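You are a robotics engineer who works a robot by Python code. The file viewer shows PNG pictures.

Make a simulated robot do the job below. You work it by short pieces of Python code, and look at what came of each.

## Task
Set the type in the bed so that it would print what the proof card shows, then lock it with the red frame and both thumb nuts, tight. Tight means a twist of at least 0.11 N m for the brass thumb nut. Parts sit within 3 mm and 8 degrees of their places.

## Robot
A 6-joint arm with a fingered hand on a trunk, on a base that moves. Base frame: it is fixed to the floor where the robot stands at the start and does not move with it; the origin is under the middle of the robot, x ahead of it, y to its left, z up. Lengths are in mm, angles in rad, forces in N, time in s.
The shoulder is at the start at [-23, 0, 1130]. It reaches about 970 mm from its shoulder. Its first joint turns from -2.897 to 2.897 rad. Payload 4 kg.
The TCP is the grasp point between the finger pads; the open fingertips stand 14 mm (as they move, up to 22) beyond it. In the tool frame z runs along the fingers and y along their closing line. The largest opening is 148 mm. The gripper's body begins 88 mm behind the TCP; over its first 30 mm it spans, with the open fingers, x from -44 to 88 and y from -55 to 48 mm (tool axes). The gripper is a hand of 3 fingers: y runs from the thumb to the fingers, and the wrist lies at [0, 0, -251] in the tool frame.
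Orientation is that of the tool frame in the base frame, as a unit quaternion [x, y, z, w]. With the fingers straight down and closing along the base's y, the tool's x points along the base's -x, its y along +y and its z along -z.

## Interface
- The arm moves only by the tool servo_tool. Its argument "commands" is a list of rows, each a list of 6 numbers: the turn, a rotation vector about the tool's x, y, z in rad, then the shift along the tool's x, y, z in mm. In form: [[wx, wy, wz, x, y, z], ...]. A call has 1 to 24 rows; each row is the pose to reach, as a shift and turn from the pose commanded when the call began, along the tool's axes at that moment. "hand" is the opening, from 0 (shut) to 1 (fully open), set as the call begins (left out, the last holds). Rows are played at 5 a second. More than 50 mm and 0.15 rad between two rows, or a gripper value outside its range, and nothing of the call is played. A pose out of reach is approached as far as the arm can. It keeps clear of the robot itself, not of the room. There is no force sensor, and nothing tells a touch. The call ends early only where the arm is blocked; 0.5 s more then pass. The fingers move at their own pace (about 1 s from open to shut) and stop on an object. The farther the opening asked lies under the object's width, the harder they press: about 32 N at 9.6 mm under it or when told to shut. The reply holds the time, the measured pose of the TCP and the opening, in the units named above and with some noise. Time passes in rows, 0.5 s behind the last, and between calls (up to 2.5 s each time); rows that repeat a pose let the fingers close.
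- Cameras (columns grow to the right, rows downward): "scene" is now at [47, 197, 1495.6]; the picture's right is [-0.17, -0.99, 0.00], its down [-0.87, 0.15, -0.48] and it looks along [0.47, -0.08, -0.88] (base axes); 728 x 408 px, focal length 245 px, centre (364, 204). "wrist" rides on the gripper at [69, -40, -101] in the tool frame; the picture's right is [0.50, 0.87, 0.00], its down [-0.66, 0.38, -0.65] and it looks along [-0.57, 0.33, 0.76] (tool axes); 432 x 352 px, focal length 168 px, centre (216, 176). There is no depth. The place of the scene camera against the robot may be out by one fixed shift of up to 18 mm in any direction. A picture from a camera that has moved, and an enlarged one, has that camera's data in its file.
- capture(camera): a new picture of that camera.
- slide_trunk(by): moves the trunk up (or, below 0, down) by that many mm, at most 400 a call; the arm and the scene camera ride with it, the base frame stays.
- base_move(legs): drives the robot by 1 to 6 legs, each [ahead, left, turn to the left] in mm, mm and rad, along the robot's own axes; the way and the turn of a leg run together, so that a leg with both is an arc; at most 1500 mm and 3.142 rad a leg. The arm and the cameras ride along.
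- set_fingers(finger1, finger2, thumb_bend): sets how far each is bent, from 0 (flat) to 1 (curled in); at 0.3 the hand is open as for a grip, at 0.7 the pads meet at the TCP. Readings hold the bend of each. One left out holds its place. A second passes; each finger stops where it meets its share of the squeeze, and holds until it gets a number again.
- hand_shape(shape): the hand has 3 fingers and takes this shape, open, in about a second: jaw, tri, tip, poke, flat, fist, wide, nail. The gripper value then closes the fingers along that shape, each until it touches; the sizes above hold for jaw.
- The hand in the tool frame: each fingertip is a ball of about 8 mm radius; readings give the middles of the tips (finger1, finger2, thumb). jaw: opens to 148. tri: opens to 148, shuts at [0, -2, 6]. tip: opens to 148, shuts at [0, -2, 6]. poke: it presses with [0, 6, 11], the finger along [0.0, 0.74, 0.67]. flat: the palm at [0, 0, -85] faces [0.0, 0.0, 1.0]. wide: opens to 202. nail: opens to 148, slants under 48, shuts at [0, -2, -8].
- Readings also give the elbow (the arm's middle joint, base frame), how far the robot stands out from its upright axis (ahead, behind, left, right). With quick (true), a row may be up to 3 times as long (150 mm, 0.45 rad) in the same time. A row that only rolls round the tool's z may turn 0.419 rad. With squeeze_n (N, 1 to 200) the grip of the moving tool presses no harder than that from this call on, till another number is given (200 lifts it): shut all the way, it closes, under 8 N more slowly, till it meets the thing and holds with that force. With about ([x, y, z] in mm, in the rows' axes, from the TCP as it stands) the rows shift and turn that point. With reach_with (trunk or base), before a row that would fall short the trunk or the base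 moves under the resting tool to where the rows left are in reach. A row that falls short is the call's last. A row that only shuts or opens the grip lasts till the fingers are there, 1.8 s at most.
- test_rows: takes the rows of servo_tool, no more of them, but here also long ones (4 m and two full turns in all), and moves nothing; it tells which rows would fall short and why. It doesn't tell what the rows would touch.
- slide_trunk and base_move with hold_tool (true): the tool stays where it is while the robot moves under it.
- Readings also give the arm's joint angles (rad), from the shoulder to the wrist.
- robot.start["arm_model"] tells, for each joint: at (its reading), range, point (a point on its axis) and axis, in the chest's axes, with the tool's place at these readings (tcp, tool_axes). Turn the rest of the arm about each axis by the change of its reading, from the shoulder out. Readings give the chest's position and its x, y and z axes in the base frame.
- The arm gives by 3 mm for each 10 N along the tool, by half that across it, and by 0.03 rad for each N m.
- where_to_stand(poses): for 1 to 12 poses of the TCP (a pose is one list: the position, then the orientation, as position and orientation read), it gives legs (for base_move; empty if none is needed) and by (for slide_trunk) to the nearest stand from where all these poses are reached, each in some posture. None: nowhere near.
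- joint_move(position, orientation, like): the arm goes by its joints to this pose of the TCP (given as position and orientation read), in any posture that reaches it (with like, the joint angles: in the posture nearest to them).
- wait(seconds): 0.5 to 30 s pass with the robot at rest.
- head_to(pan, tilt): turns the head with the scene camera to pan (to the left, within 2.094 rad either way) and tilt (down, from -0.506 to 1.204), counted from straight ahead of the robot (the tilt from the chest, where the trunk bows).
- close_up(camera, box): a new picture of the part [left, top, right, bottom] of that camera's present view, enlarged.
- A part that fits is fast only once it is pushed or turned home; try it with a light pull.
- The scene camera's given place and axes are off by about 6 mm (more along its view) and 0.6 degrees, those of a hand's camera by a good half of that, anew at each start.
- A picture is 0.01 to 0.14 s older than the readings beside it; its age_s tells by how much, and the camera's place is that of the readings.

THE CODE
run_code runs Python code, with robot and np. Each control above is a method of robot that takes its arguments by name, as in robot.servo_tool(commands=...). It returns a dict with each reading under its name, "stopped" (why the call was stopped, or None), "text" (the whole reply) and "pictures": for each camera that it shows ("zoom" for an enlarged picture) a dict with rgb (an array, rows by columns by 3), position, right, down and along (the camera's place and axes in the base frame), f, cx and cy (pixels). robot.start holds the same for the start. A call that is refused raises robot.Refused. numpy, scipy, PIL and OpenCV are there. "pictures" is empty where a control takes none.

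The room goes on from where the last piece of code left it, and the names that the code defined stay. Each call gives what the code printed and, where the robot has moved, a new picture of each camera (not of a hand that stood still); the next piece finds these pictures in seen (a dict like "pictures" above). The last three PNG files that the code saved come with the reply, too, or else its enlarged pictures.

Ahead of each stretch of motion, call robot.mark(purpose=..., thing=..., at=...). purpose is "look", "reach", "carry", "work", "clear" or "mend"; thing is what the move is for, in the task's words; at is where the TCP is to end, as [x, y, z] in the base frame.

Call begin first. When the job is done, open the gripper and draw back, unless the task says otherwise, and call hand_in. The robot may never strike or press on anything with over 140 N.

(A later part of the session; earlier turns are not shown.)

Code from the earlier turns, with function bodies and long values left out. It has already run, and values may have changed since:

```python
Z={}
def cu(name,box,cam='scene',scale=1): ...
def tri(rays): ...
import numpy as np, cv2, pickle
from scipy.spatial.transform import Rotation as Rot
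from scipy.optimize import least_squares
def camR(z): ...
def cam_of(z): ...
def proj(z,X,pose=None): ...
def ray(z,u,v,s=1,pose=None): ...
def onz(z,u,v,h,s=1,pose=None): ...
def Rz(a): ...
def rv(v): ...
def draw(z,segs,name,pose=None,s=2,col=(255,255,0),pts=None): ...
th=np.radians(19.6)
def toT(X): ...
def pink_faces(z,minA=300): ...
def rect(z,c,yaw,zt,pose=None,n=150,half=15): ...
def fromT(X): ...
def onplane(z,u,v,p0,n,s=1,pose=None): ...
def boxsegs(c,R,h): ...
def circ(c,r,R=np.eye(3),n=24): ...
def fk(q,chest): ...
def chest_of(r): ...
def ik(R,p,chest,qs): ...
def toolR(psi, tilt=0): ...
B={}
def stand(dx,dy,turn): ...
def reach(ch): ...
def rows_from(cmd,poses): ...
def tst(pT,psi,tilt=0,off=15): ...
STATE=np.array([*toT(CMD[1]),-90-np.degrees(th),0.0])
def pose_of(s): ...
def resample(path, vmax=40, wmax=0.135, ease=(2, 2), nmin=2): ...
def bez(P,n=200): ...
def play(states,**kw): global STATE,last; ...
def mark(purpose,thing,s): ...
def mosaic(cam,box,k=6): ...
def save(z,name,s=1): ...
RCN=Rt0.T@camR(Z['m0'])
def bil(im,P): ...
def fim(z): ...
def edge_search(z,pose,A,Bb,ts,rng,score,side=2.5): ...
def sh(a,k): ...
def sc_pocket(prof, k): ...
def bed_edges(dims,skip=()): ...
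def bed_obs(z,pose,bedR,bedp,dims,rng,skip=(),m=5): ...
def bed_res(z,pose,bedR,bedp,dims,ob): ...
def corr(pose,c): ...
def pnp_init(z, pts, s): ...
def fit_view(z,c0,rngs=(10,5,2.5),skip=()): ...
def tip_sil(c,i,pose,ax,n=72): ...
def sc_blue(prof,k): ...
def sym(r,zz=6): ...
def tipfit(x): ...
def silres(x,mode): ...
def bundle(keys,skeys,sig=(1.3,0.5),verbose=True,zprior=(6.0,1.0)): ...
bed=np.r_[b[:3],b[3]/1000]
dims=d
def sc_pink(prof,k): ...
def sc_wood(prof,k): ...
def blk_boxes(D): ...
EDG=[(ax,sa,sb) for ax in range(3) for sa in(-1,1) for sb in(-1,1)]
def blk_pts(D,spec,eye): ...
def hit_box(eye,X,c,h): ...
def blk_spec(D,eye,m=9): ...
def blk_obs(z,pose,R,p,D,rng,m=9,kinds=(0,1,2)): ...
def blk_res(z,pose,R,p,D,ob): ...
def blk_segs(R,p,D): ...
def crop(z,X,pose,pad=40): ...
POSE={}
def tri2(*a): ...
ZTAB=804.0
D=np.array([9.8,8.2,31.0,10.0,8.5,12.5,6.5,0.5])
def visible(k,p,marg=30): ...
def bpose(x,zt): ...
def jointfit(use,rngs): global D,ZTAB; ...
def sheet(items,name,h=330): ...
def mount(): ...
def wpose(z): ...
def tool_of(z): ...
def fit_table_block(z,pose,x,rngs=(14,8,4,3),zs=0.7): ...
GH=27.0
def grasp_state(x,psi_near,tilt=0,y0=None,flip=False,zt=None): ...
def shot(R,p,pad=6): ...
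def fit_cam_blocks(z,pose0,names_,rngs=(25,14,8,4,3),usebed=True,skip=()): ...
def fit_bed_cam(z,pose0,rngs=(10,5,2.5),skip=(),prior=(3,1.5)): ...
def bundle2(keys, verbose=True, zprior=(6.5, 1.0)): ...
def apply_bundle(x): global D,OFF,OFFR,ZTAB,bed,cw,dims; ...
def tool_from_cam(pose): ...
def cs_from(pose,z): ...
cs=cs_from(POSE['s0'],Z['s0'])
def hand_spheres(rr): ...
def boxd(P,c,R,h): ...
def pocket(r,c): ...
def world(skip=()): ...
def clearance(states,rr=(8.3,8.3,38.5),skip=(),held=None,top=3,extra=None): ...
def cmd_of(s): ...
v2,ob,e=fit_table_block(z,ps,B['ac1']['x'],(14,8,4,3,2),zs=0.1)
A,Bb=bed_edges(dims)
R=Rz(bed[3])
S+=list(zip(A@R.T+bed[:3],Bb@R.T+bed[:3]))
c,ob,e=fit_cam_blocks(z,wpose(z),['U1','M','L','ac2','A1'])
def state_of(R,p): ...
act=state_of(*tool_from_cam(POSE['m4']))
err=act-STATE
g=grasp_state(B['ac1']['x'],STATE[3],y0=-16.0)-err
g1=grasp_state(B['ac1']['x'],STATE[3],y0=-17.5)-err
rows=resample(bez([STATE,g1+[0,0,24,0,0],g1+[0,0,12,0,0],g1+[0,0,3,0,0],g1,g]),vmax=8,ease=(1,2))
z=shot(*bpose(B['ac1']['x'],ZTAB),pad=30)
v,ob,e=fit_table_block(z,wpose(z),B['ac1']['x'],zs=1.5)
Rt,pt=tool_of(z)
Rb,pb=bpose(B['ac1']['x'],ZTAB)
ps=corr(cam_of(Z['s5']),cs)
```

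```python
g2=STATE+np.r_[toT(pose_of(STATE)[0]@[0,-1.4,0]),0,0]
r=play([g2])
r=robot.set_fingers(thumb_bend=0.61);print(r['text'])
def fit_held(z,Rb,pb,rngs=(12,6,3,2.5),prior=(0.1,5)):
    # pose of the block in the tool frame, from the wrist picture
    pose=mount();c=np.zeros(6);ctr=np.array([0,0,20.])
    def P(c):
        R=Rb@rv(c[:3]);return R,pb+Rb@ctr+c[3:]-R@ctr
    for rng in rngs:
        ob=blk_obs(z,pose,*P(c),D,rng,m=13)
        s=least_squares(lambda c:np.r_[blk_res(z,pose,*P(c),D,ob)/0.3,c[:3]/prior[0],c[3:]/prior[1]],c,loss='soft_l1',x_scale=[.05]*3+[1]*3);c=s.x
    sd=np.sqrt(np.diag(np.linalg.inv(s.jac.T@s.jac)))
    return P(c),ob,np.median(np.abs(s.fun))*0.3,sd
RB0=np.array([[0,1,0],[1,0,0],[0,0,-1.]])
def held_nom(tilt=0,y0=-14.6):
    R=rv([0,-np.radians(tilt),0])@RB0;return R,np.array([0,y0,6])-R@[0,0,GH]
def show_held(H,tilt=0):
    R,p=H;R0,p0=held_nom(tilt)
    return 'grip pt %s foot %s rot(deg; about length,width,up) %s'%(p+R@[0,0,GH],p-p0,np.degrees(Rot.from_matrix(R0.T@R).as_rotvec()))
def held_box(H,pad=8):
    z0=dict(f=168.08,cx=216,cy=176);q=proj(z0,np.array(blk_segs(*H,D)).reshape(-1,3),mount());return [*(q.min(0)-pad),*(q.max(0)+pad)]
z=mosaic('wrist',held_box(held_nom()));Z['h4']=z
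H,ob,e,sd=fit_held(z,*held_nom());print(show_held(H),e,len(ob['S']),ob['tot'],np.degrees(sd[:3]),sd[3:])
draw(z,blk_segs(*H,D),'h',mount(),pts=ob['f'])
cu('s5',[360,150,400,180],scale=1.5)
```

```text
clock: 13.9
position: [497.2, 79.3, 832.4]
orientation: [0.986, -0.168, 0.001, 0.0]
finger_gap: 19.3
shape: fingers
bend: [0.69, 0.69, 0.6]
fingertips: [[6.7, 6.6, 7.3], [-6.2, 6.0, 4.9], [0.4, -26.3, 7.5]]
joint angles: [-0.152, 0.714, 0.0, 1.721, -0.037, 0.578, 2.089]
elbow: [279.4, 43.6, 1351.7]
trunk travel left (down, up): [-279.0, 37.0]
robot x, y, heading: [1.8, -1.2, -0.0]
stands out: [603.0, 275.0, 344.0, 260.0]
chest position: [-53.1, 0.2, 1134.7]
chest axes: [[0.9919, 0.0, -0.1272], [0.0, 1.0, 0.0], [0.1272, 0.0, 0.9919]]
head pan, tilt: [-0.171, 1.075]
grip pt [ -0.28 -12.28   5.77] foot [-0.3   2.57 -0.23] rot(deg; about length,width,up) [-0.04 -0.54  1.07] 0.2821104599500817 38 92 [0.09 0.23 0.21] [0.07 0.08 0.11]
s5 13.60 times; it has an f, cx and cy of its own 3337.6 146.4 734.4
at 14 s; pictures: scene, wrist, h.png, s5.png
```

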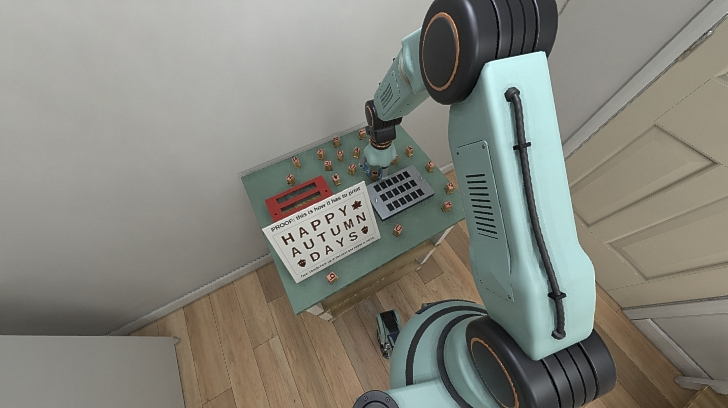

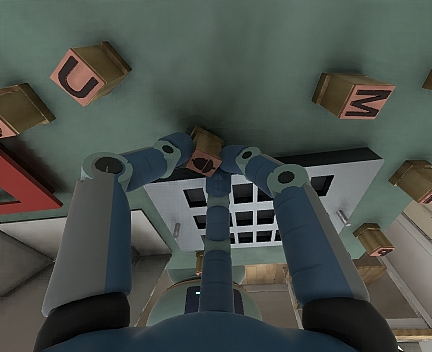

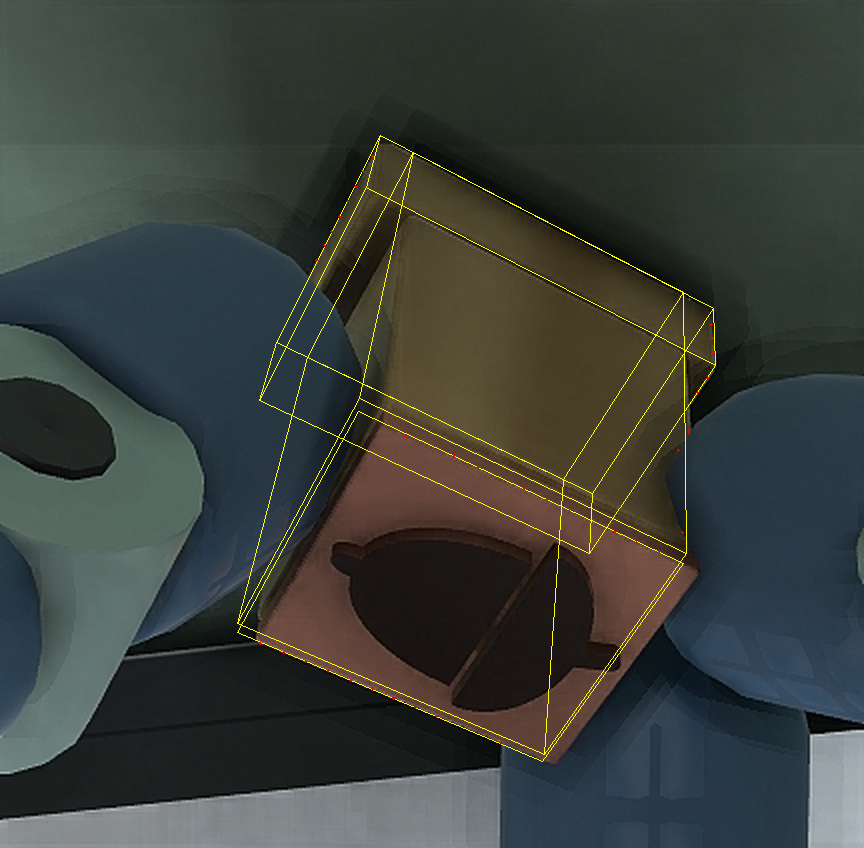

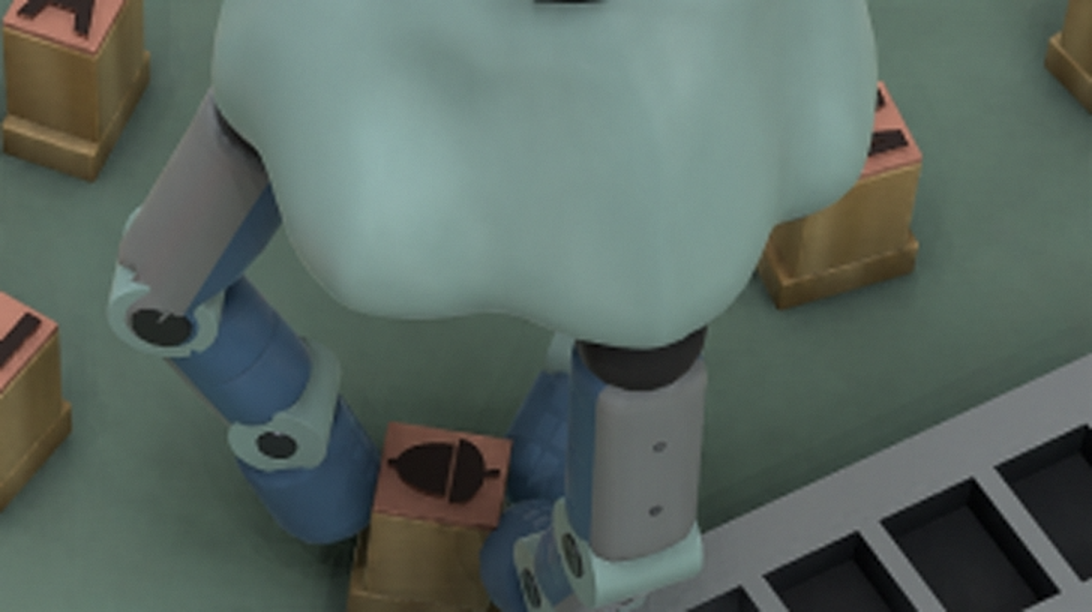

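```python
lib=r'''
PT_=1.0  # thickness of the face plate
def chroma(c): 
    s=c.sum(-1)+12;return (c[...,0]-c[...,1])/s,(c[...,1]-c[...,2])/s
def gmag(prof): return np.linalg.norm(sh(prof,1)-sh(prof,-1),axis=2)
def is_pink(c):
    a,b=chroma(c);return (a>0.085)&(b<0.075)&(b<a*0.6)&(c[...,0]>55)
def is_wood(c):
    a,b=chroma(c);return (b>0.06)&(a>0.0)&(a<b*1.3)
def is_blue(c): return (c[...,2]>c[...,0]*1.3+2)&(c[...,2]>c[...,1]*1.1)
def sc_face(prof,k):   # top of the plate against its own side or the background
    i=sh(prof,-k);o=sh(prof,k);R=prof[...,0]
    letter=(chroma(o)[0]>0.0)&(chroma(o)[1]<0.04)&(o[...,0]<0.5*i[...,0])
    return sh(R,-1)-sh(R,1),is_pink(i)&(o[...,0]<i[...,0]*0.93)&~letter
def sc_plate(prof,k):  # underside of the plate against wood
    a,b=chroma(prof);g=(sh(a-b,-1)-sh(a-b,1))*300
    return g,is_pink(sh(prof,-k))&is_wood(sh(prof,k))
def sc_wood(prof,k):
    i=sh(prof,-k);o=sh(prof,k);a,b=chroma(o)
    return gmag(prof),is_wood(i)&(b<0.055)&(a<0.025)&~is_blue(o)
def blk_pts(D,spec,eye):
    S=np.array(spec,float);k=S[:,0].astype(int);E=np.array(EDG)[S[:,1].astype(int)];t=S[:,2];n_=len(S);ar=np.arange(n_)
    bx=blk_boxes(D);C=np.array([bx[0][0],bx[1][0],[0,0,D[2]],[0,0,D[2]-PT_]])[k];Hh=np.array([bx[0][1],bx[1][1],[D[0],D[1],0],[D[0],D[1],0]])[k]
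    rb=np.where(k<2,D[7],0);ax=E[:,0];o0=np.where(ax==0,1,0);o1=np.where(ax==2,1,2);sa=E[:,1];sb=np.where(k<2,E[:,2],0)
    p=C.copy();p[ar,ax]+=t*Hh[ar,ax];p[ar,o0]+=sa*(Hh[ar,o0]-rb);p[ar,o1]+=sb*(Hh[ar,o1]-rb)
    v=eye-p;n=np.zeros((n_,3));n[ar,o0]=-v[ar,o1];n[ar,o1]=v[ar,o0];n/=np.linalg.norm(n,axis=1)[:,None]
    n*=np.sign(n[ar,o0]*sa+n[ar,o1]*sb)[:,None]
    T=np.zeros((n_,3));T[ar,ax]=1
    return p+rb[:,None]*n,T
_spec0=blk_spec if 'blk_spec0' not in globals() else blk_spec0
blk_spec0=_spec0
def blk_spec(D,eye,m=9):
    S=blk_spec0(D,eye,m)
    for e,(ax,sa,sb) in enumerate(EDG):
        if ax<2 and sb==1:
            o=1-ax;v=eye-[0,0,D[2]]
            if sa*v[o]-D[o]>0.3*v[2]: S+=[(3,e,t) for t in np.linspace(-0.85,0.85,m)]
    return S
def blk_obs(z,pose,R,p,D,rng,m=9,kinds=(0,1,2,3)):
    eye=R.T@(pose[1]-p);S=[s for s in blk_spec(D,eye,m) if s[0] in kinds and (s[0]<3 or z['f']/np.linalg.norm(eye)>4)];X,T=blk_pts(D,S,eye)
    A=X@R.T+p;Bb=A+T@R.T
    q=proj(z,A,pose);t=proj(z,A+T@R.T*0.01,pose)-q
    kind=np.array([s[0] for s in S]);cen=np.array([[0,0,D[6]/2],[0,0,D[2]/2],[0,0,D[2]],[0,0,D[2]]])[kind]
    c=proj(z,cen@R.T+p,pose);fl=((q-c)*np.c_[t[:,1],-t[:,0]]).sum(1)<0
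    Bb[fl]=2*A[fl]-Bb[fl]
    F=np.zeros((len(S),2));N=F.copy();ST=np.zeros(len(S))
    for sel,sc in((kind==2,sc_face),(kind==3,sc_plate),(kind<2,sc_wood)):
        if sel.any(): F[sel],N[sel],ST[sel]=edge_search(z,pose,A[sel],Bb[sel],np.zeros(sel.sum()),rng,sc,side=2)
    k=ST>np.where(kind==2,4,3.5)
    return dict(S=[s for s,kk in zip(S,k) if kk],f=F[k],n=N[k],tot=len(S))
def edge_report(z,pose,R,p,ob):
    r=blk_res(z,pose,R,p,D,ob);K=[(s[0],s[1]) for s in ob['S']];out=[]
    for k in sorted(set(K)):
        v=r[[kk==k for kk in K]];out.append('%d%s:%d %.2f/%.2f'%(k[0],str(EDG[k[1]]).replace(' ',''),len(v),np.median(v),np.std(v)))
    return ' | '.join(out)
def tile(cx,cy):
    x=int(round(cx-36));y=int(round(cy-29));z=dict(robot.close_up(camera='wrist',box=[x,y,x+72,y+58])['pictures']['zoom']);z['state']=STATE.copy();return z
def held_shot(H):
    b=held_box(H,0);return tile((b[0]+b[2])/2,(b[1]+b[3])/2)
'''
open('lib5.py','w').write(lib);exec(lib)
z=Z['h4']=held_shot(held_nom(y0=-11.5))
H,ob,e,sd=fit_held(z,*held_nom(y0=-11.5),rngs=(12,8,5,3,2));print(show_held(H),e,len(ob['S']),ob['tot'],np.degrees(sd[:3]),sd[3:])
print(edge_report(z,mount(),*H,ob))
draw(z,blk_segs(*H,D),'h',mount(),pts=ob['f'],s=3)
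for k,yy,dz in(('h3',-16.3,0),('h2',-17.1,25.7)):
    R0,p0=held_nom(y0=yy);p0=p0+[-6.3 if k=='h2' else 0,0,dz]
    H2,ob,e,sd=fit_held(Z[k],R0,p0,rngs=(8,5,3,2));print(k,show_held(H2),e,len(ob['S']),ob['tot'],np.degrees(sd[:3]),sd[3:]);print(edge_report(Z[k],mount(),*H2,ob))
```

```text
grip pt [ -0.46 -11.24   6.11] foot [-0.58  2.44  0.09] rot(deg; about length,width,up) [-0.26  1.95 -0.07] 0.33601491405289813 76 105 [0.14 0.05 0.11] [0.08 0.02 0.08]
0(1,-1,-1):7 -0.09/1.09 | 0(2,1,1):3 -1.31/0.79 | 1(2,-1,-1):1 -0.79/0.00 | 1(2,1,1):1 0.75/0.00 | 2(0,-1,1):13 -0.21/0.19 | 2(0,1,1):13 0.78/0.55 | 2(1,-1,1):13 0.38/0.79 | 2(1,1,1):13 0.22/0.13 | 3(0,1,1):12 -2.42/0.34
h3 grip pt [ -0.06 -16.23   6.02] foot [-0.78 -1.7   0.01] rot(deg; about length,width,up) [-1.53  0.15 -0.16] 0.312975182548011 81 105 [0.17 0.04 0.09] [0.07 0.02 0.07]
0(0,-1,1):1 0.86/0.00 | 0(1,-1,-1):13 -0.21/0.72 | 0(2,-1,-1):3 0.05/1.51 | 1(2,-1,-1):2 -0.69/0.24 | 1(2,1,1):2 -1.16/1.36 | 2(0,-1,1):13 -0.09/0.12 | 2(0,1,1):8 2.31/0.31 | 2(1,-1,1):13 0.14/0.30 | 2(1,1,1):13 0.23/0.25 | 3(0,1,1):13 -0.58/0.17
h2 grip pt [ -6.03 -17.17  31.39] foot [-6.55 -2.52 25.39] rot(deg; about length,width,up) [-1.12 -0.1   0.34] 0.32120910465560776 91 104 [0.15 0.05 0.1 ] [0.08 0.02 0.11]
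0(0,-1,1):1 1.20/0.00 | 0(1,-1,-1):13 -0.12/0.63 | 0(1,1,1):3 -0.09/0.05 | 0(2,-1,-1):3 0.50/0.56 | 0(2,1,1):3 -0.88/0.33 | 1(2,-1,-1):10 -0.07/0.54 | 1(2,1,1):4 0.15/0.20 | 2(0,-1,1):13 -0.25/0.11 | 2(0,1,1):4 1.92/0.50 | 2(1,-1,1):11 0.84/0.44 | 2(1,1,1):13 0.30/0.11 | 3(0,1,1):13 -0.46/0.19
at 14 s; pictures: h.png
```

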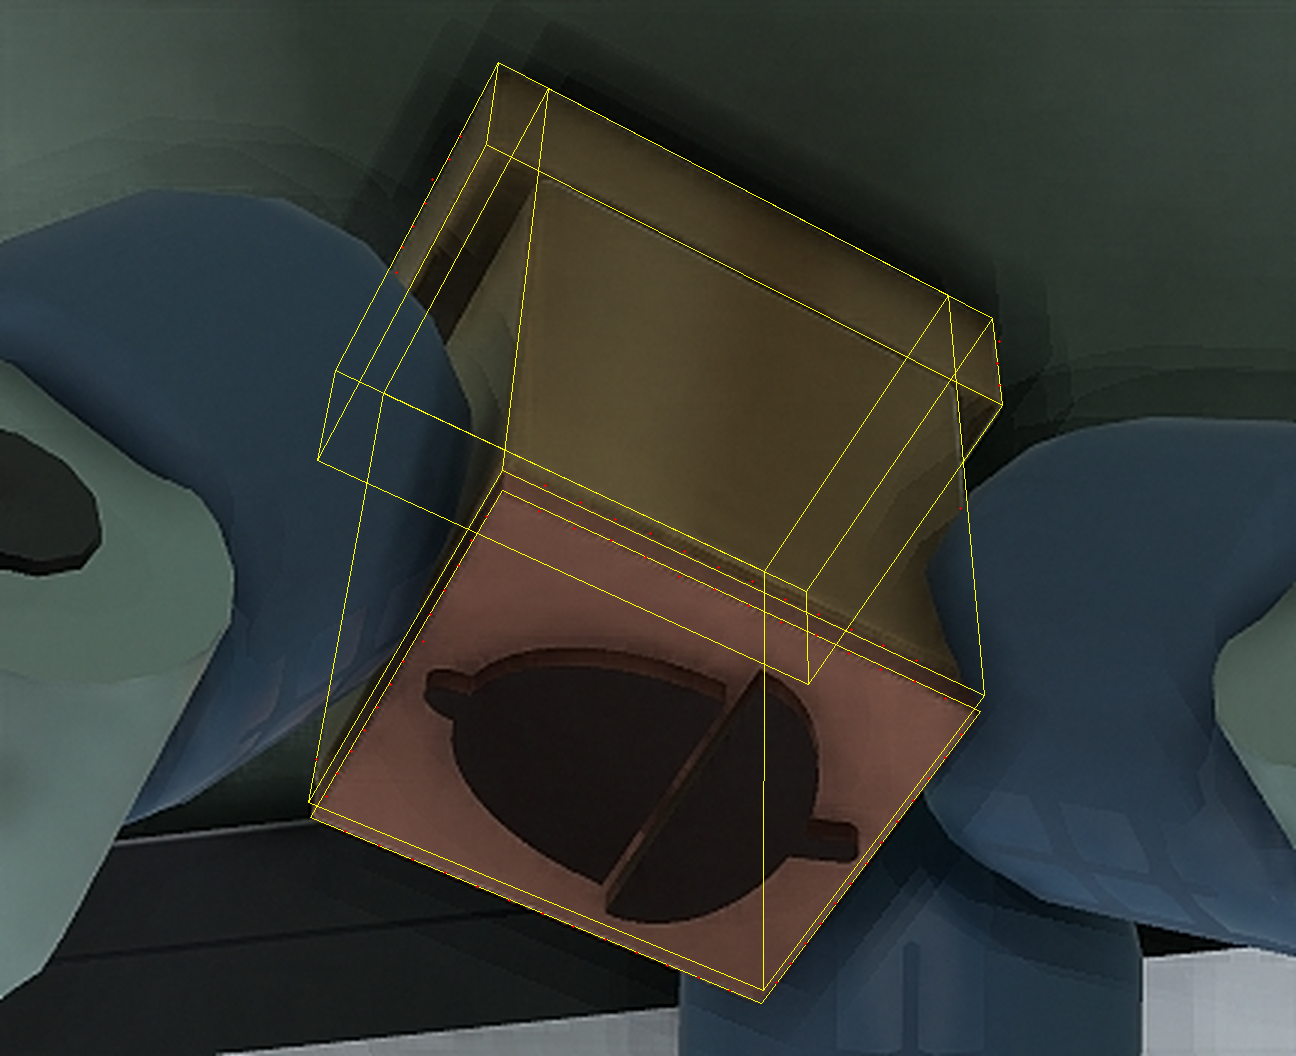

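```python
lib=r'''
def toolR(psi,tilt=0,pitch=0):
    a=np.radians(psi)+th
    y=-np.array([np.cos(a),np.sin(a),0]);z=np.array([0,0,-1.]);x=np.cross(y,z)
    return np.c_[x,y,z]@rv([np.radians(pitch),0,0])@rv([0,np.radians(tilt),0])
def pose_of(s): return toolR(*s[3:]),fromT(s[:3])
def state_of(R,p,near=None):
    y=R[:,1];psi=np.degrees(np.arctan2(-y[1],-y[0])-th);near=STATE[3] if near is None else near;psi+=360*np.round((near-psi)/360)
    M=toolR(psi).T@R
    return np.r_[toT(p),psi,np.degrees(np.arctan2(M[0,2],M[0,0])),np.degrees(np.arctan2(M[2,1],M[1,1]))]
def resample(path,vmax=40,wmax=0.135,ease=(2,2),nmin=2,slow=None):
    path=np.array(path,float);d=np.diff(path,axis=0)
    v=np.full(len(d),float(vmax))
    if slow is not None:   # (speed at the start, speed at the end, growth per mm)
        l=np.r_[0,np.cumsum(np.linalg.norm(d[:,:3],axis=1))];v=np.minimum(v,np.minimum(slow[0]+slow[2]*l[:-1],slow[1]+slow[2]*(l[-1]-l[1:])))
    c=np.maximum(np.linalg.norm(d[:,:3],axis=1)/v,np.radians(np.linalg.norm(d[:,3:],axis=1))/wmax)+1e-9
    s=np.r_[0,np.cumsum(c)];L=s[-1];n=nmin
    while True:
        w=np.array([min(1,(i+1)/(ease[0]+1),(n-i)/(ease[1]+1)) for i in range(n)])
        if w.sum()>=L: break
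        n+=1
    t=np.cumsum(w)/w.sum()*L
    return np.c_[[np.interp(t,s,path[:,k]) for k in range(path.shape[1])]].T
def up(h): return np.array([0,0,h,0,0,0.])
def transfer(a,b,ztop,h0=10,h1=6,via=None,n=300,rot=(0,1),mov=(0,1)):
    """straight up by h0, an arc at about ztop, straight down by h1"""
    a=np.array(a,float);b=np.array(b,float);t=np.linspace(0,1,n)
    def ss(u):u=np.clip(u,0,1);return u*u*(3-2*u)
    za,zb=a[2]+h0,b[2]+h1;ztop=max(ztop,za,zb)
    z=ztop-(ztop-za)*np.clip(1-t/0.3,0,1)**2.2-(ztop-zb)*np.clip(1-(1-t)/0.3,0,1)**2.2
    u=ss((t-mov[0])/(mov[1]-mov[0]))[:,None];w=ss((t-rot[0])/(rot[1]-rot[0]))[:,None]
    xy=a[:2]*(1-u)+b[:2]*u
    if via is not None: xy=xy+4*u*(1-u)*np.array(via,float)
    mid=np.c_[xy,z,a[3:]*(1-w)+b[3:]*w]
    return np.vstack([np.linspace(a,mid[0],12)[:-1],mid,np.linspace(mid[-1],b,12)[1:]])
def place_state(H,r,c,h,near=-180):
    """tool state that puts the held block's foot h mm over the bed top at pocket r,c"""
    Rb=Rz(bed[3]);pb=pocket(r,c)+[0,0,h];R=Rb@H[0].T;return state_of(R,pb-R@H[1],near)
def q7(s):
    p=pose_of(s)[1]-pose_of(s)[0][:,2]*251;az=np.degrees(np.arctan2(*(toT(p-[-23,0,0])[1::-1])));return -180+az-s[3]
'''
open('lib6.py','w').write(lib);exec(lib)
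STATE=np.r_[STATE,0.];err=np.r_[toT(OFF),0,0,0]
print(state_of(*pose_of(np.array([1,2,3,-200,10,3.])),-200))
HELD=H
tgt=place_state(H,0,0,6)-err;print(STATE,tgt)
path=transfer(STATE,tgt,885,h0=14,h1=5);rows=resample(path,slow=(8,8,0.7),ease=(1,2))
print(len(rows),clearance(rows[2:],rr=(9,9,27),skip=('ac1',),held=H,top=5))
mark('carry','acorn type',place_state(H,0,0,-8))
r=play(rows);print(r['text'])
z=Z['h5']=held_shot(H)
H,ob,e,sd=fit_held(z,*H,rngs=(12,8,5,3,2));print(show_held(H),e,len(ob['S']),ob['tot'],np.degrees(sd[:3]),sd[3:])
print(edge_report(z,mount(),*H,ob))
draw(z,blk_segs(*H,D),'h',mount(),pts=ob['f'],s=3);save(z,'hraw',3)
```

```text
[   1.    2.    3. -200.   10.    3.]
[ 495.42  -91.91  831.91 -309.01    0.      0.  ] [ 383.76 -177.09  859.31 -180.46    0.26   -1.95]
21 [(6.0, 'bed', 18, 36), (23.2, 'stud-1', 18, 8), (26.1, 'table', 18, 36), (59.2, 'A3', 18, 15), (61.2, 'U1', 0, 14)]
clock: 18.6
position: [419.4, -38.4, 859.8]
orientation: [0.581, 0.814, 0.016, 0.008]
finger_gap: 18.2
shape: fingers
bend: [0.69, 0.69, 0.6]
fingertips: [[6.7, 5.4, 7.6], [-7.3, 4.3, 6.3], [0.4, -26.3, 7.5]]
joint angles: [0.094, 0.518, 0.0, 2.056, 0.073, 0.41, -0.49]
elbow: [229.7, -21.9, 1405.9]
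joints allow a turn about the tool's z of: [3.491, -2.443]
trunk travel left (down, up): [-279.0, 37.0]
robot x, y, heading: [1.8, -1.2, -0.0]
stands out: [467.0, 275.0, 344.0, 260.0]
chest position: [-53.1, 0.2, 1134.7]
chest axes: [[0.9919, 0.0, -0.1273], [0.0, 1.0, 0.0], [0.1273, 0.0, 0.9919]]
head pan, tilt: [-0.171, 1.075]
grip pt [ -0.41 -11.55   6.32] foot [-0.61  1.96  0.3 ] rot(deg; about length,width,up) [-0.44  2.29 -0.32] 0.3845477702376665 76 105 [0.07 0.04 0.1 ] [0.04 0.02 0.07]
0(0,1,-1):2 -0.30/0.22 | 0(1,-1,-1):8 0.07/0.89 | 0(1,1,1):2 0.00/0.07 | 0(2,1,1):3 0.13/0.76 | 1(2,-1,-1):1 -0.29/0.00 | 2(0,-1,1):9 -0.90/0.73 | 2(0,1,1):13 0.49/0.24 | 2(1,-1,1):13 0.24/0.37 | 2(1,1,1):13 0.18/0.23 | 3(0,1,1):12 -1.09/0.26
at 19 s; pictures: scene, wrist, h.png, hraw.png
```

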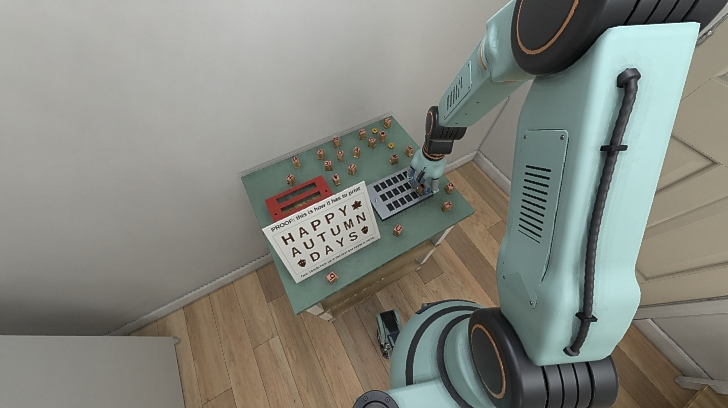

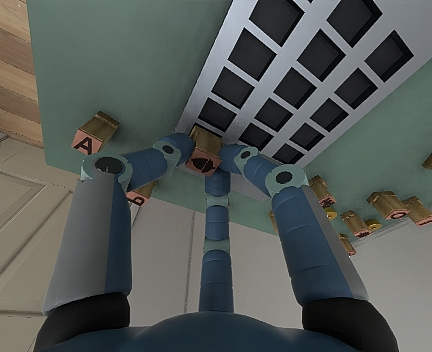

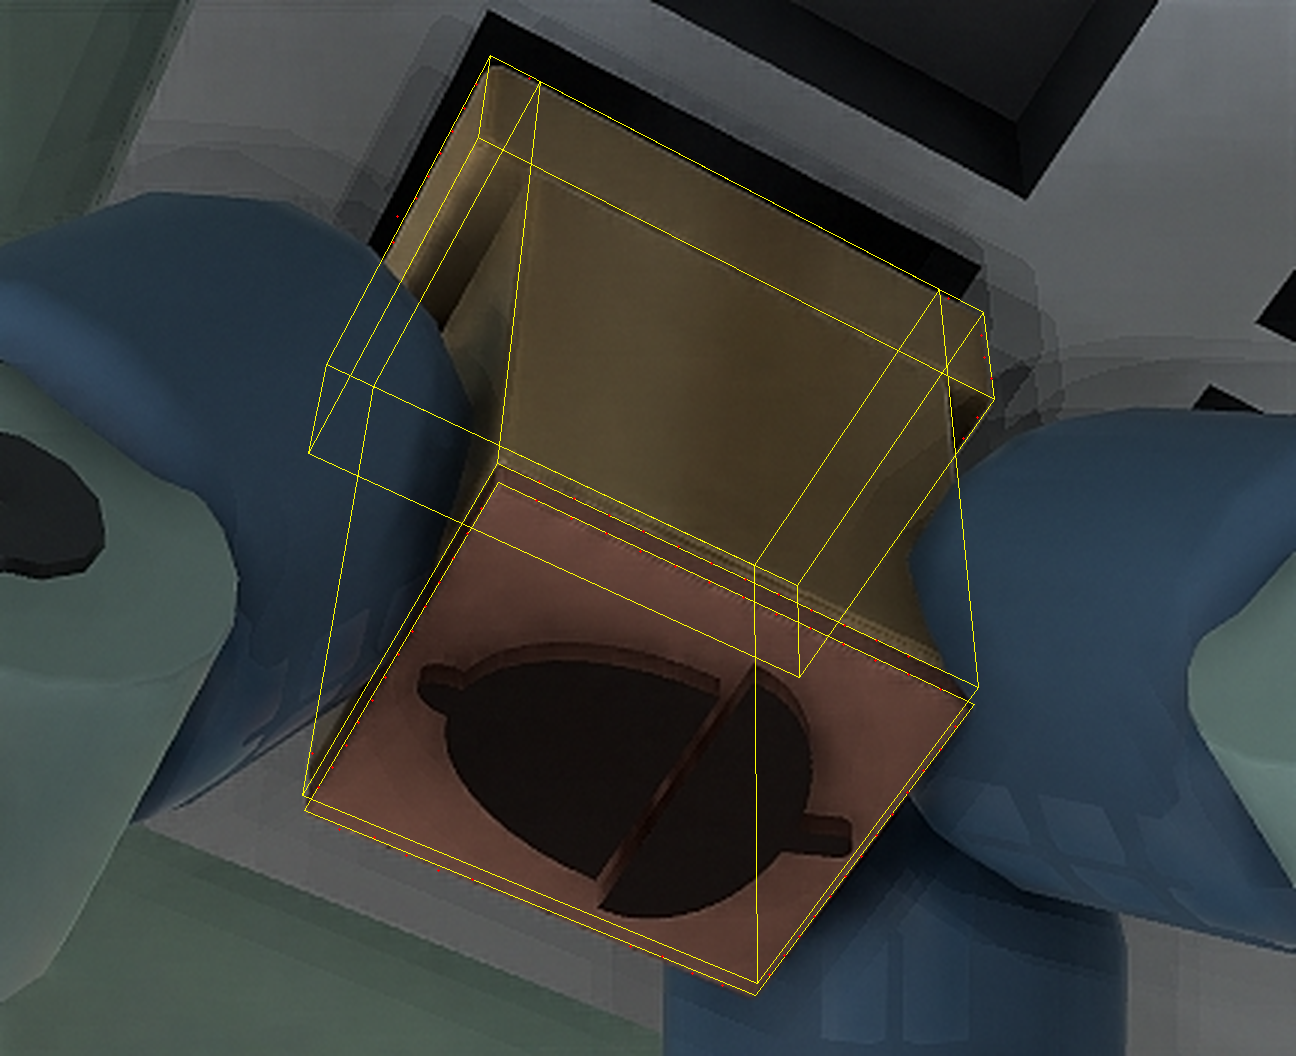

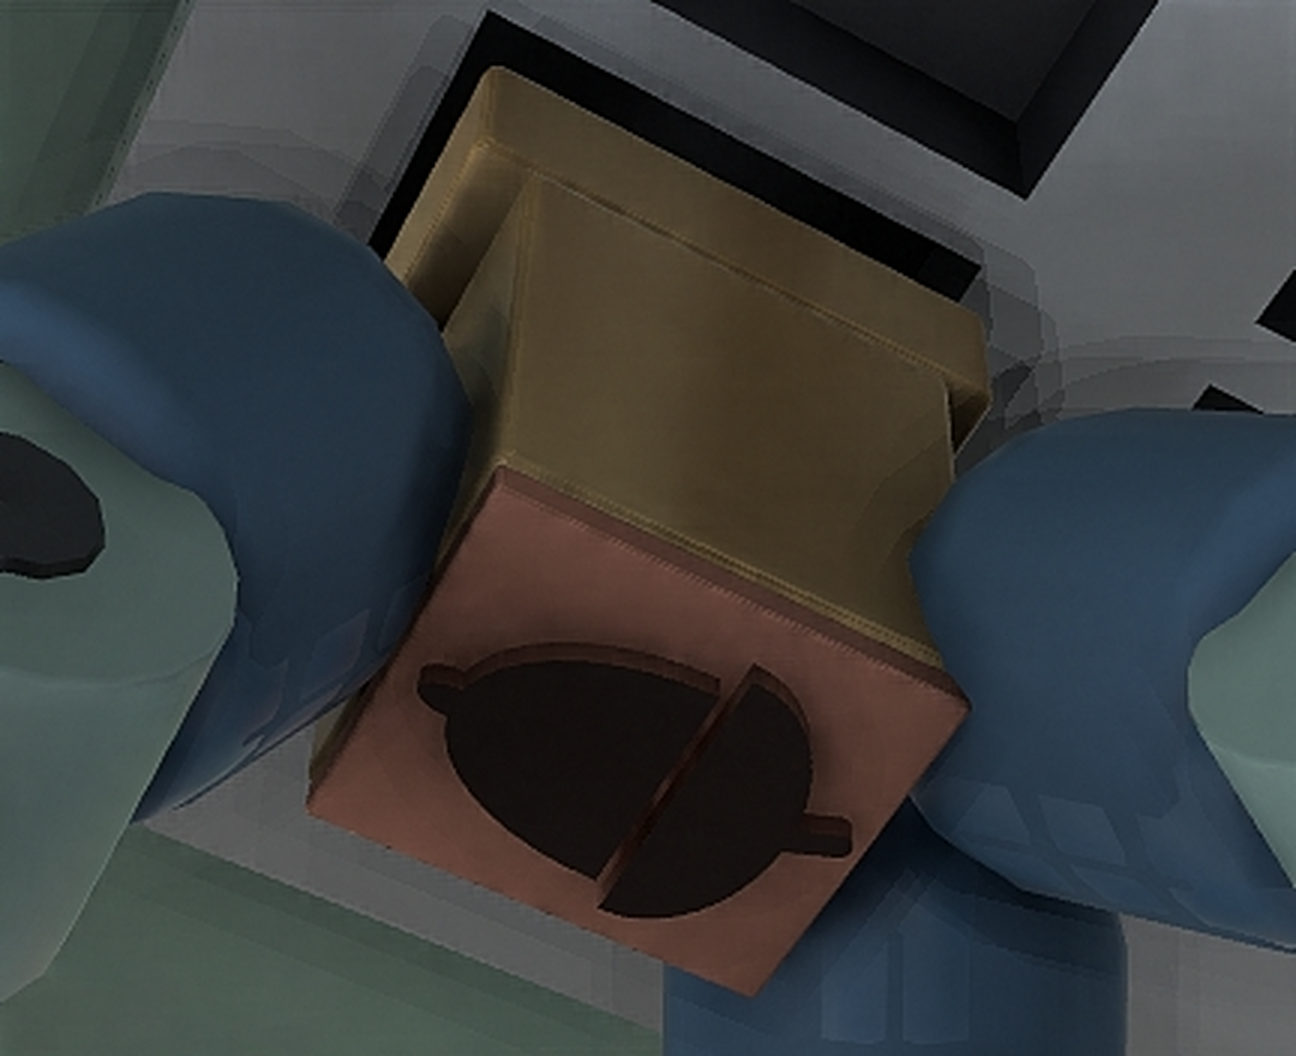

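```python
def prof_print(z,pose,R,p,spec,rng=6):
    X,T=blk_pts(D,spec,R.T@(pose[1]-p));A=X@R.T+p;q=proj(z,A,pose);t=proj(z,A+T@R.T*0.01,pose)-q;t/=np.linalg.norm(t,axis=1)[:,None];n=np.c_[t[:,1],-t[:,0]]
    c=proj(z,R@[0,0,D[2] if spec[0][0]>1 else 4]+p,pose);n*=np.sign(((q-c)*n).sum(1))[:,None]
    o=np.arange(-rng,rng+1);P=bil(z['rgb'].astype(float),q[:,None]+n[:,None]*o[None,:,None]).mean(0)
    print(spec[0][0],EDG[spec[0][1]]);print(np.round(P.T).astype(int))
z=Z['h5']
for k,e,ts in[(0,EDG.index((0,1,-1)),(-0.7,0.7)),(0,EDG.index((1,-1,-1)),(0.2,0.8)),(2,EDG.index((0,1,1)),(-0.7,0.7)),(2,EDG.index((0,-1,1)),(-0.7,0.3)),(2,EDG.index((1,-1,1)),(-0.7,0.7)),(2,EDG.index((1,1,1)),(-0.7,0.7))]:
    prof_print(z,mount(),*H,[(k,e,t) for t in np.linspace(*ts,25)],9)
```

```text
0 (0, 1, -1)
[[70 70 70 69 69 68 68 68 71 50  4  5  6  6  6  6  6  6  6]
 [60 59 59 59 58 58 58 58 63 45  4  5  6  6  6  6  6  6  6]
 [42 42 42 41 41 41 41 42 50 38  3  5  7  7  7  7  7  7  7]]
0 (1, -1, -1)
[[103 100  99 100 100 101 101 102 108  50   3   3   4   4   4   3   2  31  58]
 [ 85  83  83  85  85  85  86  87  95  42   1   3   4   4   4   3   2  33  60]
 [ 57  56  58  60  61  61  62  64  76  32   1   2   4   4   4   3   2  34  62]]
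2 (0, 1, 1)
[[93 94 94 95 95 95 98 99 92 77 72 72 71 71 67 77 87 78 79]
 [63 64 64 65 65 65 67 69 64 52 49 49 49 50 48 60 72 64 65]
 [54 55 55 55 56 55 58 59 55 44 40 41 41 41 37 44 52 42 43]]
2 (0, -1, 1)
[[87 89 93 96 96 96 97 97 96 91 88 87 84 83 84 83 83 83 83]
 [59 60 63 65 65 65 66 66 67 67 75 84 84 85 85 85 85 84 84]
 [50 51 54 56 55 55 56 56 57 60 71 83 85 85 85 85 85 84 84]]
2 (1, -1, 1)
[[72 73 73 73 73 72 71 69 61 45 30 28 28 29 29 32 35 34 34]
 [49 49 49 49 49 49 48 48 42 30 18 19 22 25 27 32 37 37 37]
 [41 41 41 41 41 41 40 40 36 25 15 17 20 23 26 32 39 40 42]]
2 (1, 1, 1)
[[75 76 77 78 78 80 82 82 78 49 18 17 18 20 21 21 22 22 23]
 [51 52 52 53 53 54 56 57 57 38 17 22 25 27 28 29 30 31 32]
 [43 44 44 45 44 46 48 49 51 37 22 29 33 35 36 38 39 41 42]]
at 19 s; pictures: none, as the robot has not moved
```

```python
lib=r'''
def sc_face(prof,k):
    i=sh(prof,-k);o=sh(prof,k);i2=sh(prof,-3);o2=sh(prof,3)
    letter=(chroma(o)[0]>0.0)&(chroma(o)[1]<0.04)&(o[...,0]<0.33*i[...,0])&(o[...,0]>o[...,2])&(o[...,0]<o[...,1]*1.35)
    flat=np.abs(i2[...,0]-i[...,0])<0.16*i[...,0]
    return gmag(prof),is_pink(i)&flat&((o2[...,0]<i2[...,0]*0.93)|(chroma(o)[0]<0.02))&~letter
def sc_wood(prof,k):
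    i=sh(prof,-k);o=sh(prof,k);a,b=chroma(o)
    return gmag(prof),is_wood(i)&(((b<0.055)&(a<0.025))|(o.mean(2)<12))&~is_blue(o)&(i.mean(2)>22)
def sc_pocket(prof,k):
    L=prof.mean(2);g=sh(L,1)-sh(L,-1);o=sh(prof,k);i=sh(prof,-k)
    ok=(i.mean(2)<0.62*o.mean(2))&(o[...,2]>=o[...,1]*0.97)&(o[...,0]>o[...,2]*0.78)&(o.mean(2)>40)&(i[...,2]<i[...,0]*1.35+6)&(i[...,0]<i[...,2]*1.2+6)
    return g,ok
def blk_obs(z,pose,R,p,D,rng,m=9,kinds=(0,1,2)):
    eye=R.T@(pose[1]-p);S=[s for s in blk_spec0(D,eye,m) if s[0] in kinds];X,T=blk_pts(D,S,eye)
    A=X@R.T+p;Bb=A+T@R.T
    q=proj(z,A,pose);t=proj(z,A+T@R.T*0.01,pose)-q
    kind=np.array([s[0] for s in S]);cen=np.array([[0,0,D[6]/2],[0,0,D[2]/2],[0,0,D[2]]])[kind]
    c=proj(z,cen@R.T+p,pose);fl=((q-c)*np.c_[t[:,1],-t[:,0]]).sum(1)<0
    Bb[fl]=2*A[fl]-Bb[fl]
    F=np.zeros((len(S),2));N=F.copy();ST=np.zeros(len(S));sd=3.5 if z['f']/np.linalg.norm(eye)>3.5 else 2.5
    for sel,sc in((kind==2,sc_face),(kind<2,sc_wood)):
        if sel.any(): F[sel],N[sel],ST[sel]=edge_search(z,pose,A[sel],Bb[sel],np.zeros(sel.sum()),rng,sc,side=sd)
    k=ST>6
    return dict(S=[s for s,kk in zip(S,k) if kk],f=F[k],n=N[k],tot=len(S))
'''
open('lib7.py','w').write(lib);exec(lib)
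Z['m5']=z=mosaic('wrist',[60,1,420,200])
c,ob,e=fit_bed_cam(z,wpose(z),(16,8,4,2.5),skip=[(0,0)],prior=(10,5));POSE['m5']=corr(wpose(z),c);print(c,e,len(ob['e']))
B['ac1_0']=dict(x=np.r_[fromT([558.8,-115.3,0])[:2],np.radians(-135.9)+th])
v,ob,e=fit_table_block(Z['k1'],POSE['m2'],B['ac1_0']['x'],(16,8,4,2));B['ac1_0']['x']=v[:3];print(v,e)
groups={'s0':['s0'],'m0':['m0'],'m1':['m1'],'m2':['m2','k1','k2','ft2'],'m3':['m3'],'m4':['m4','h2'],'m5':['m5']}
def bigfit():
    global D,dims,ZTAB
    obs=[];gk=list(groups);bn=[n_ for n_ in B if n_ not in('E','P2','N','H')]
    for g_ in gk:
        for k in groups[g_]:
            z=Z[k];POSE[k]=POSE[g_];ob=bed_obs(z,POSE[g_],Rz(bed[3]),bed[:3],dims,2.5,[(0,0)] if g_=='m5' else [],m=4)
            if len(ob['e'])>8: obs.append((g_,k,None,ob))
            for n_ in bn:
                if (n_=='ac1' and g_!='m4') or (n_=='ac1_0' and g_ in('m3','m4','m5')): continue
                if visible(k,np.r_[B[n_]['x'][:2],815],10):
                    ob=blk_obs(z,POSE[g_],*bpose(B[n_]['x'],ZTAB),D,3.5,m=6)
                    if len(ob['S'])>14: obs.append((g_,k,n_,ob))
    def unp(x): return x[:8],np.r_[dims[0],x[8:11]],x[11],x[12:12+6*len(gk)].reshape(-1,6),x[12+6*len(gk):].reshape(-1,3)
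    def f(x):
        D_,d_,zt,C,X=unp(x);P={g_:corr(POSE[g_],c) for g_,c in zip(gk,C)}
        return np.concatenate([bed_res(Z[k],P[g_],Rz(bed[3]),bed[:3],d_,ob) if n_ is None else blk_res(Z[k],P[g_],*bpose(X[bn.index(n_)],zt),D_,ob) for g_,k,n_,ob in obs]+[[(D_[7]-0.5)*3]])
    x0=np.r_[D,dims[1:],ZTAB,np.zeros(6*len(gk)),np.ravel([B[n_]['x'] for n_ in bn])]
    Sp=[]
    for g_,k,n_,ob in obs:
        row=np.zeros(len(x0));row[:12]=1;i=12+6*gk.index(g_);row[i:i+6]=1
        if n_: i=12+6*len(gk)+3*bn.index(n_);row[i:i+3]=1
        Sp+=[row]*len(ob['f'])
    row=np.zeros(len(x0));row[7]=1;Sp.append(row)
    x=x0.copy()
    from scipy.optimize._numdiff import approx_derivative
    from scipy.sparse import csr_matrix
    Sp=csr_matrix(np.array(Sp))
    for it in range(3):
        r=f(x);J=approx_derivative(f,x,method='2-point',abs_step=1e-4,sparsity=Sp).toarray()
        dx=np.zeros(len(x))
        for j in range(8):
            w=1/(1+((r+J@dx)/0.4)**2);dx=-np.linalg.solve(J.T@(J*w[:,None])+1e-6*np.eye(len(x)),J.T@(w*r))
        x+=dx
    D,dims,ZTAB,C,X=unp(x)
    for g_,c in zip(gk,C):
        POSE[g_]=corr(POSE[g_],c)
        for k in groups[g_]: POSE[k]=POSE[g_]
    for n_,xx in zip(bn,X): B[n_]['x']=xx
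    print(D,dims,ZTAB,np.median(np.abs(f(x))),len(r));return obs
np.set_printoptions(precision=3)
for i in range(2): obs=bigfit()
z=Z['h5'];H,ob,e,sd=fit_held(z,*H,rngs=(5,3,2));print(show_held(H),e,len(ob['S']),ob['tot'],np.degrees(sd[:3]),sd[3:])
print(edge_report(z,mount(),*H,ob))
for k,yy,dz in(('h3',-16.3,0),('h2',-17.1,25.7)):
    R0,p0=held_nom(y0=yy);p0=p0+[-6.3 if k=='h2' else 0,0,dz]
    H2,ob,e,sd=fit_held(Z[k],R0,p0,rngs=(8,5,3,2));print(k,show_held(H2),e,len(ob['S']),ob['tot'],np.degrees(sd[:3]),sd[3:]);print(edge_report(Z[k],mount(),*H2,ob))
```

```text
[-0.45 -0.37 -0.03  0.46  1.39 -1.8 ] 0.38986812454808445 263
[565.23  79.03  -2.03 799.96] 0.43516427445212147
[10.236  8.735 32.726 10.459  8.962 12.956  8.074  0.697] [39.986 22.593 13.248  9.262] 799.2957678063706 0.14511506876184557 4828
[10.237  8.737 32.725 10.447  8.966 12.949  8.073  0.689] [39.986 22.593 13.25   9.263] 799.2973389619408 0.08032247445062582 4831
grip pt [ -0.373 -11.595   6.332] foot [-0.639  2.022  0.313] rot(deg; about length,width,up) [-0.569  2.084 -0.207] 0.1681824824084815 67 92 [0.073 0.039 0.084] [0.049 0.017 0.065]
0(0,1,-1):2 -0.40/0.18 | 0(1,-1,-1):8 0.04/0.08 | 0(1,1,1):1 2.43/0.00 | 0(2,1,1):3 -1.12/0.92 | 1(2,-1,-1):1 0.08/0.00 | 2(0,-1,1):13 -0.17/0.20 | 2(0,1,1):13 -0.06/0.25 | 2(1,-1,1):13 0.45/0.35 | 2(1,1,1):13 0.33/0.24
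h3 grip pt [ -0.047 -16.229   6.134] foot [-0.065 -1.641  0.134] rot(deg; about length,width,up) [-0.04   0.027  0.258] 0.18803178335674361 76 92 [0.07  0.037 0.08 ] [0.043 0.015 0.057]
0(0,-1,1):1 -0.13/0.00 | 0(1,-1,-1):12 -0.14/0.49 | 0(2,-1,-1):3 -0.60/1.21 | 0(2,1,1):2 -0.09/0.09 | 1(2,-1,-1):2 1.04/2.00 | 1(2,1,1):4 -0.44/0.12 | 2(0,-1,1):13 -0.03/0.19 | 2(0,1,1):13 0.03/0.46 | 2(1,-1,1):13 0.08/0.31 | 2(1,1,1):13 0.15/0.24
h2 grip pt [ -6.363 -17.072  31.977] foot [-6.303 -2.454 25.977] rot(deg; about length,width,up) [ 0.128 -0.038  0.503] 0.13554244348845762 85 91 [0.114 0.037 0.084] [0.056 0.016 0.081]
0(0,-1,1):1 -1.07/0.00 | 0(1,-1,-1):13 -0.06/0.59 | 0(1,1,1):3 0.02/0.05 | 0(2,-1,-1):3 0.27/0.57 | 0(2,1,1):3 -0.11/0.54 | 1(2,-1,-1):10 -0.61/1.03 | 1(2,1,1):4 -0.43/0.09 | 2(0,-1,1):13 0.07/0.08 | 2(0,1,1):10 0.15/0.41 | 2(1,-1,1):12 0.04/0.39 | 2(1,1,1):13 0.01/0.11
at 19 s; pictures: 183_zoom.png, 184_zoom.png, 185_zoom.png
```

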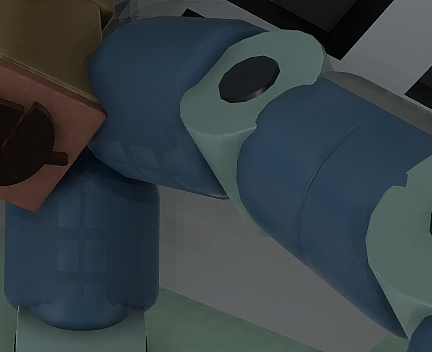

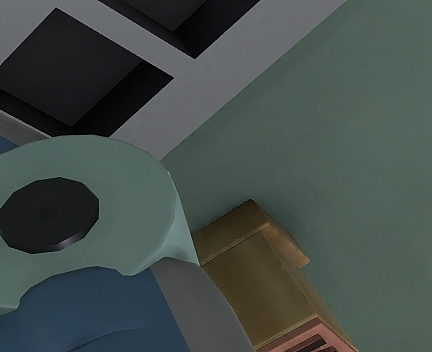

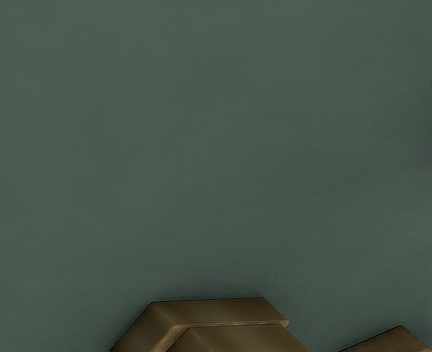

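```python
lib=r'''
def blk_spec0(D,eye,m=9):
    S=[];bx=blk_boxes(D)
    upper=(np.array([0,0,(D[2]+D[6]+1)/2]),np.array([D[3]+0.3,D[4]+0.1,(D[2]-D[6]-1)/2]))
    for e,(ax,sa,sb) in enumerate(EDG):
        o=[i for i in range(3) if i!=ax]
        if ax<2 and sb==1: S+=[(2,e,t) for t in np.linspace(-0.85,0.85,m)]
        for k,(c,h) in enumerate(bx):
            fa=sa*(eye-c)[o[0]]>h[o[0]];fb=sb*(eye-c)[o[1]]>h[o[1]]
            if fa==fb or (k==1 and ax<2): continue
            mm=3 if (k==0 and ax==2) else m
            L=[(k,e,t) for t in np.linspace(-1,1,mm)*(0.4 if mm==3 else 0.85)]
            X,_=blk_pts(D,L,eye)
            hid=hit_box(eye,X,bx[0][0],bx[0][1]+[0.4,0.4,0.4]) if k==1 else hit_box(eye,X,*upper)
            S+=[l for l,hh in zip(L,hid) if not hh]
    return S
'''
open('lib8.py','w').write(lib);exec(lib)
for i in range(2): obs=bigfit()
z=Z['h5'];H,ob,e,sd=fit_held(z,*H,rngs=(5,3,2));print(show_held(H),e,len(ob['S']),ob['tot'],np.degrees(sd[:3]),sd[3:])
print(edge_report(z,mount(),*H,ob))
draw(z,blk_segs(*H,D),'h',mount(),pts=ob['f'],s=3)
for k,yy,dz in(('h3',-16.3,0),('h2',-17.1,25.7)):
    R0,p0=held_nom(y0=yy);p0=p0+[-6.3 if k=='h2' else 0,0,dz]
    H2,ob,e,sd=fit_held(Z[k],R0,p0,rngs=(8,5,3,2));print(k,show_held(H2),e,len(ob['S']),ob['tot'],np.degrees(sd[:3]),sd[3:]);print(edge_report(Z[k],mount(),*H2,ob))
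def rel_pocket(H,pose,r,c):
    Rt,pt=tool_from_cam(pose);Rb=Rz(bed[3]);R=Rb.T@Rt@H[0];p=Rb.T@(pt+Rt@H[1]-pocket(r,c))
    return p,np.degrees(Rot.from_matrix(R).as_rotvec())
print('foot rel. pocket',rel_pocket(H,POSE['m5'],0,0))
act=state_of(*tool_from_cam(POSE['m5']));print('err',act-STATE)
```

```text
[10.238  8.738 32.721 10.439  8.954 12.942  8.05   0.654] [39.986 22.593 13.25   9.263] 799.3048083174621 0.07821165767745669 5173
[10.237  8.737 32.722 10.443  8.956 12.943  8.053  0.661] [39.986 22.593 13.25   9.263] 799.3024980134829 0.07785276026956162 5177
grip pt [ -0.329 -11.61    6.275] foot [-0.577  2.014  0.256] rot(deg; about length,width,up) [-0.532  2.072 -0.281] 0.15324545213182258 77 102 [0.04  0.039 0.074] [0.037 0.016 0.061]
0(0,1,-1):13 -0.08/0.14 | 0(1,-1,-1):8 0.00/0.06 | 0(2,1,1):3 -1.43/0.91 | 1(2,-1,-1):1 0.16/0.00 | 2(0,-1,1):13 -0.17/0.17 | 2(0,1,1):13 -0.18/0.23 | 2(1,-1,1):13 0.55/0.38 | 2(1,1,1):13 0.38/0.23
h3 grip pt [ -0.044 -16.232   6.123] foot [-0.078 -1.629  0.123] rot(deg; about length,width,up) [-0.073 -0.006  0.184] 0.1671147068179526 88 101 [0.041 0.039 0.069] [0.032 0.014 0.051]
0(0,-1,1):1 -0.18/0.00 | 0(0,1,-1):11 -0.02/0.20 | 0(1,-1,-1):12 -0.25/0.52 | 0(2,-1,-1):3 1.51/1.52 | 0(2,1,1):3 -0.15/0.23 | 1(2,-1,-1):2 -0.89/0.05 | 1(2,1,1):4 -0.42/0.12 | 2(0,-1,1):13 -0.01/0.13 | 2(0,1,1):13 -0.00/0.49 | 2(1,-1,1):13 0.14/0.32 | 2(1,1,1):13 0.12/0.21
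h2 grip pt [ -6.41  -17.061  32.035] foot [-6.446 -2.448 26.034] rot(deg; about length,width,up) [-0.075 -0.027  0.439] 0.17958977037690008 94 101 [0.053 0.038 0.079] [0.044 0.015 0.078]
0(0,-1,1):1 -0.59/0.00 | 0(0,1,-1):10 0.05/0.06 | 0(1,-1,-1):13 -0.14/0.61 | 0(1,1,1):3 -0.06/0.01 | 0(2,-1,-1):3 0.37/0.48 | 0(2,1,1):3 -0.30/0.31 | 1(2,-1,-1):9 -0.60/0.25 | 1(2,1,1):4 -0.48/0.02 | 2(0,-1,1):13 0.12/0.13 | 2(0,1,1):10 0.26/0.47 | 2(1,-1,1):12 -0.00/0.38 | 2(1,1,1):13 -0.00/0.11
foot rel. pocket (array([-0.153,  0.96 ,  5.836]), array([-0.294,  0.119, -0.405]))
err [-0.287  1.658 -0.167 -0.191 -0.026 -0.001]
at 19 s; pictures: h.png
```

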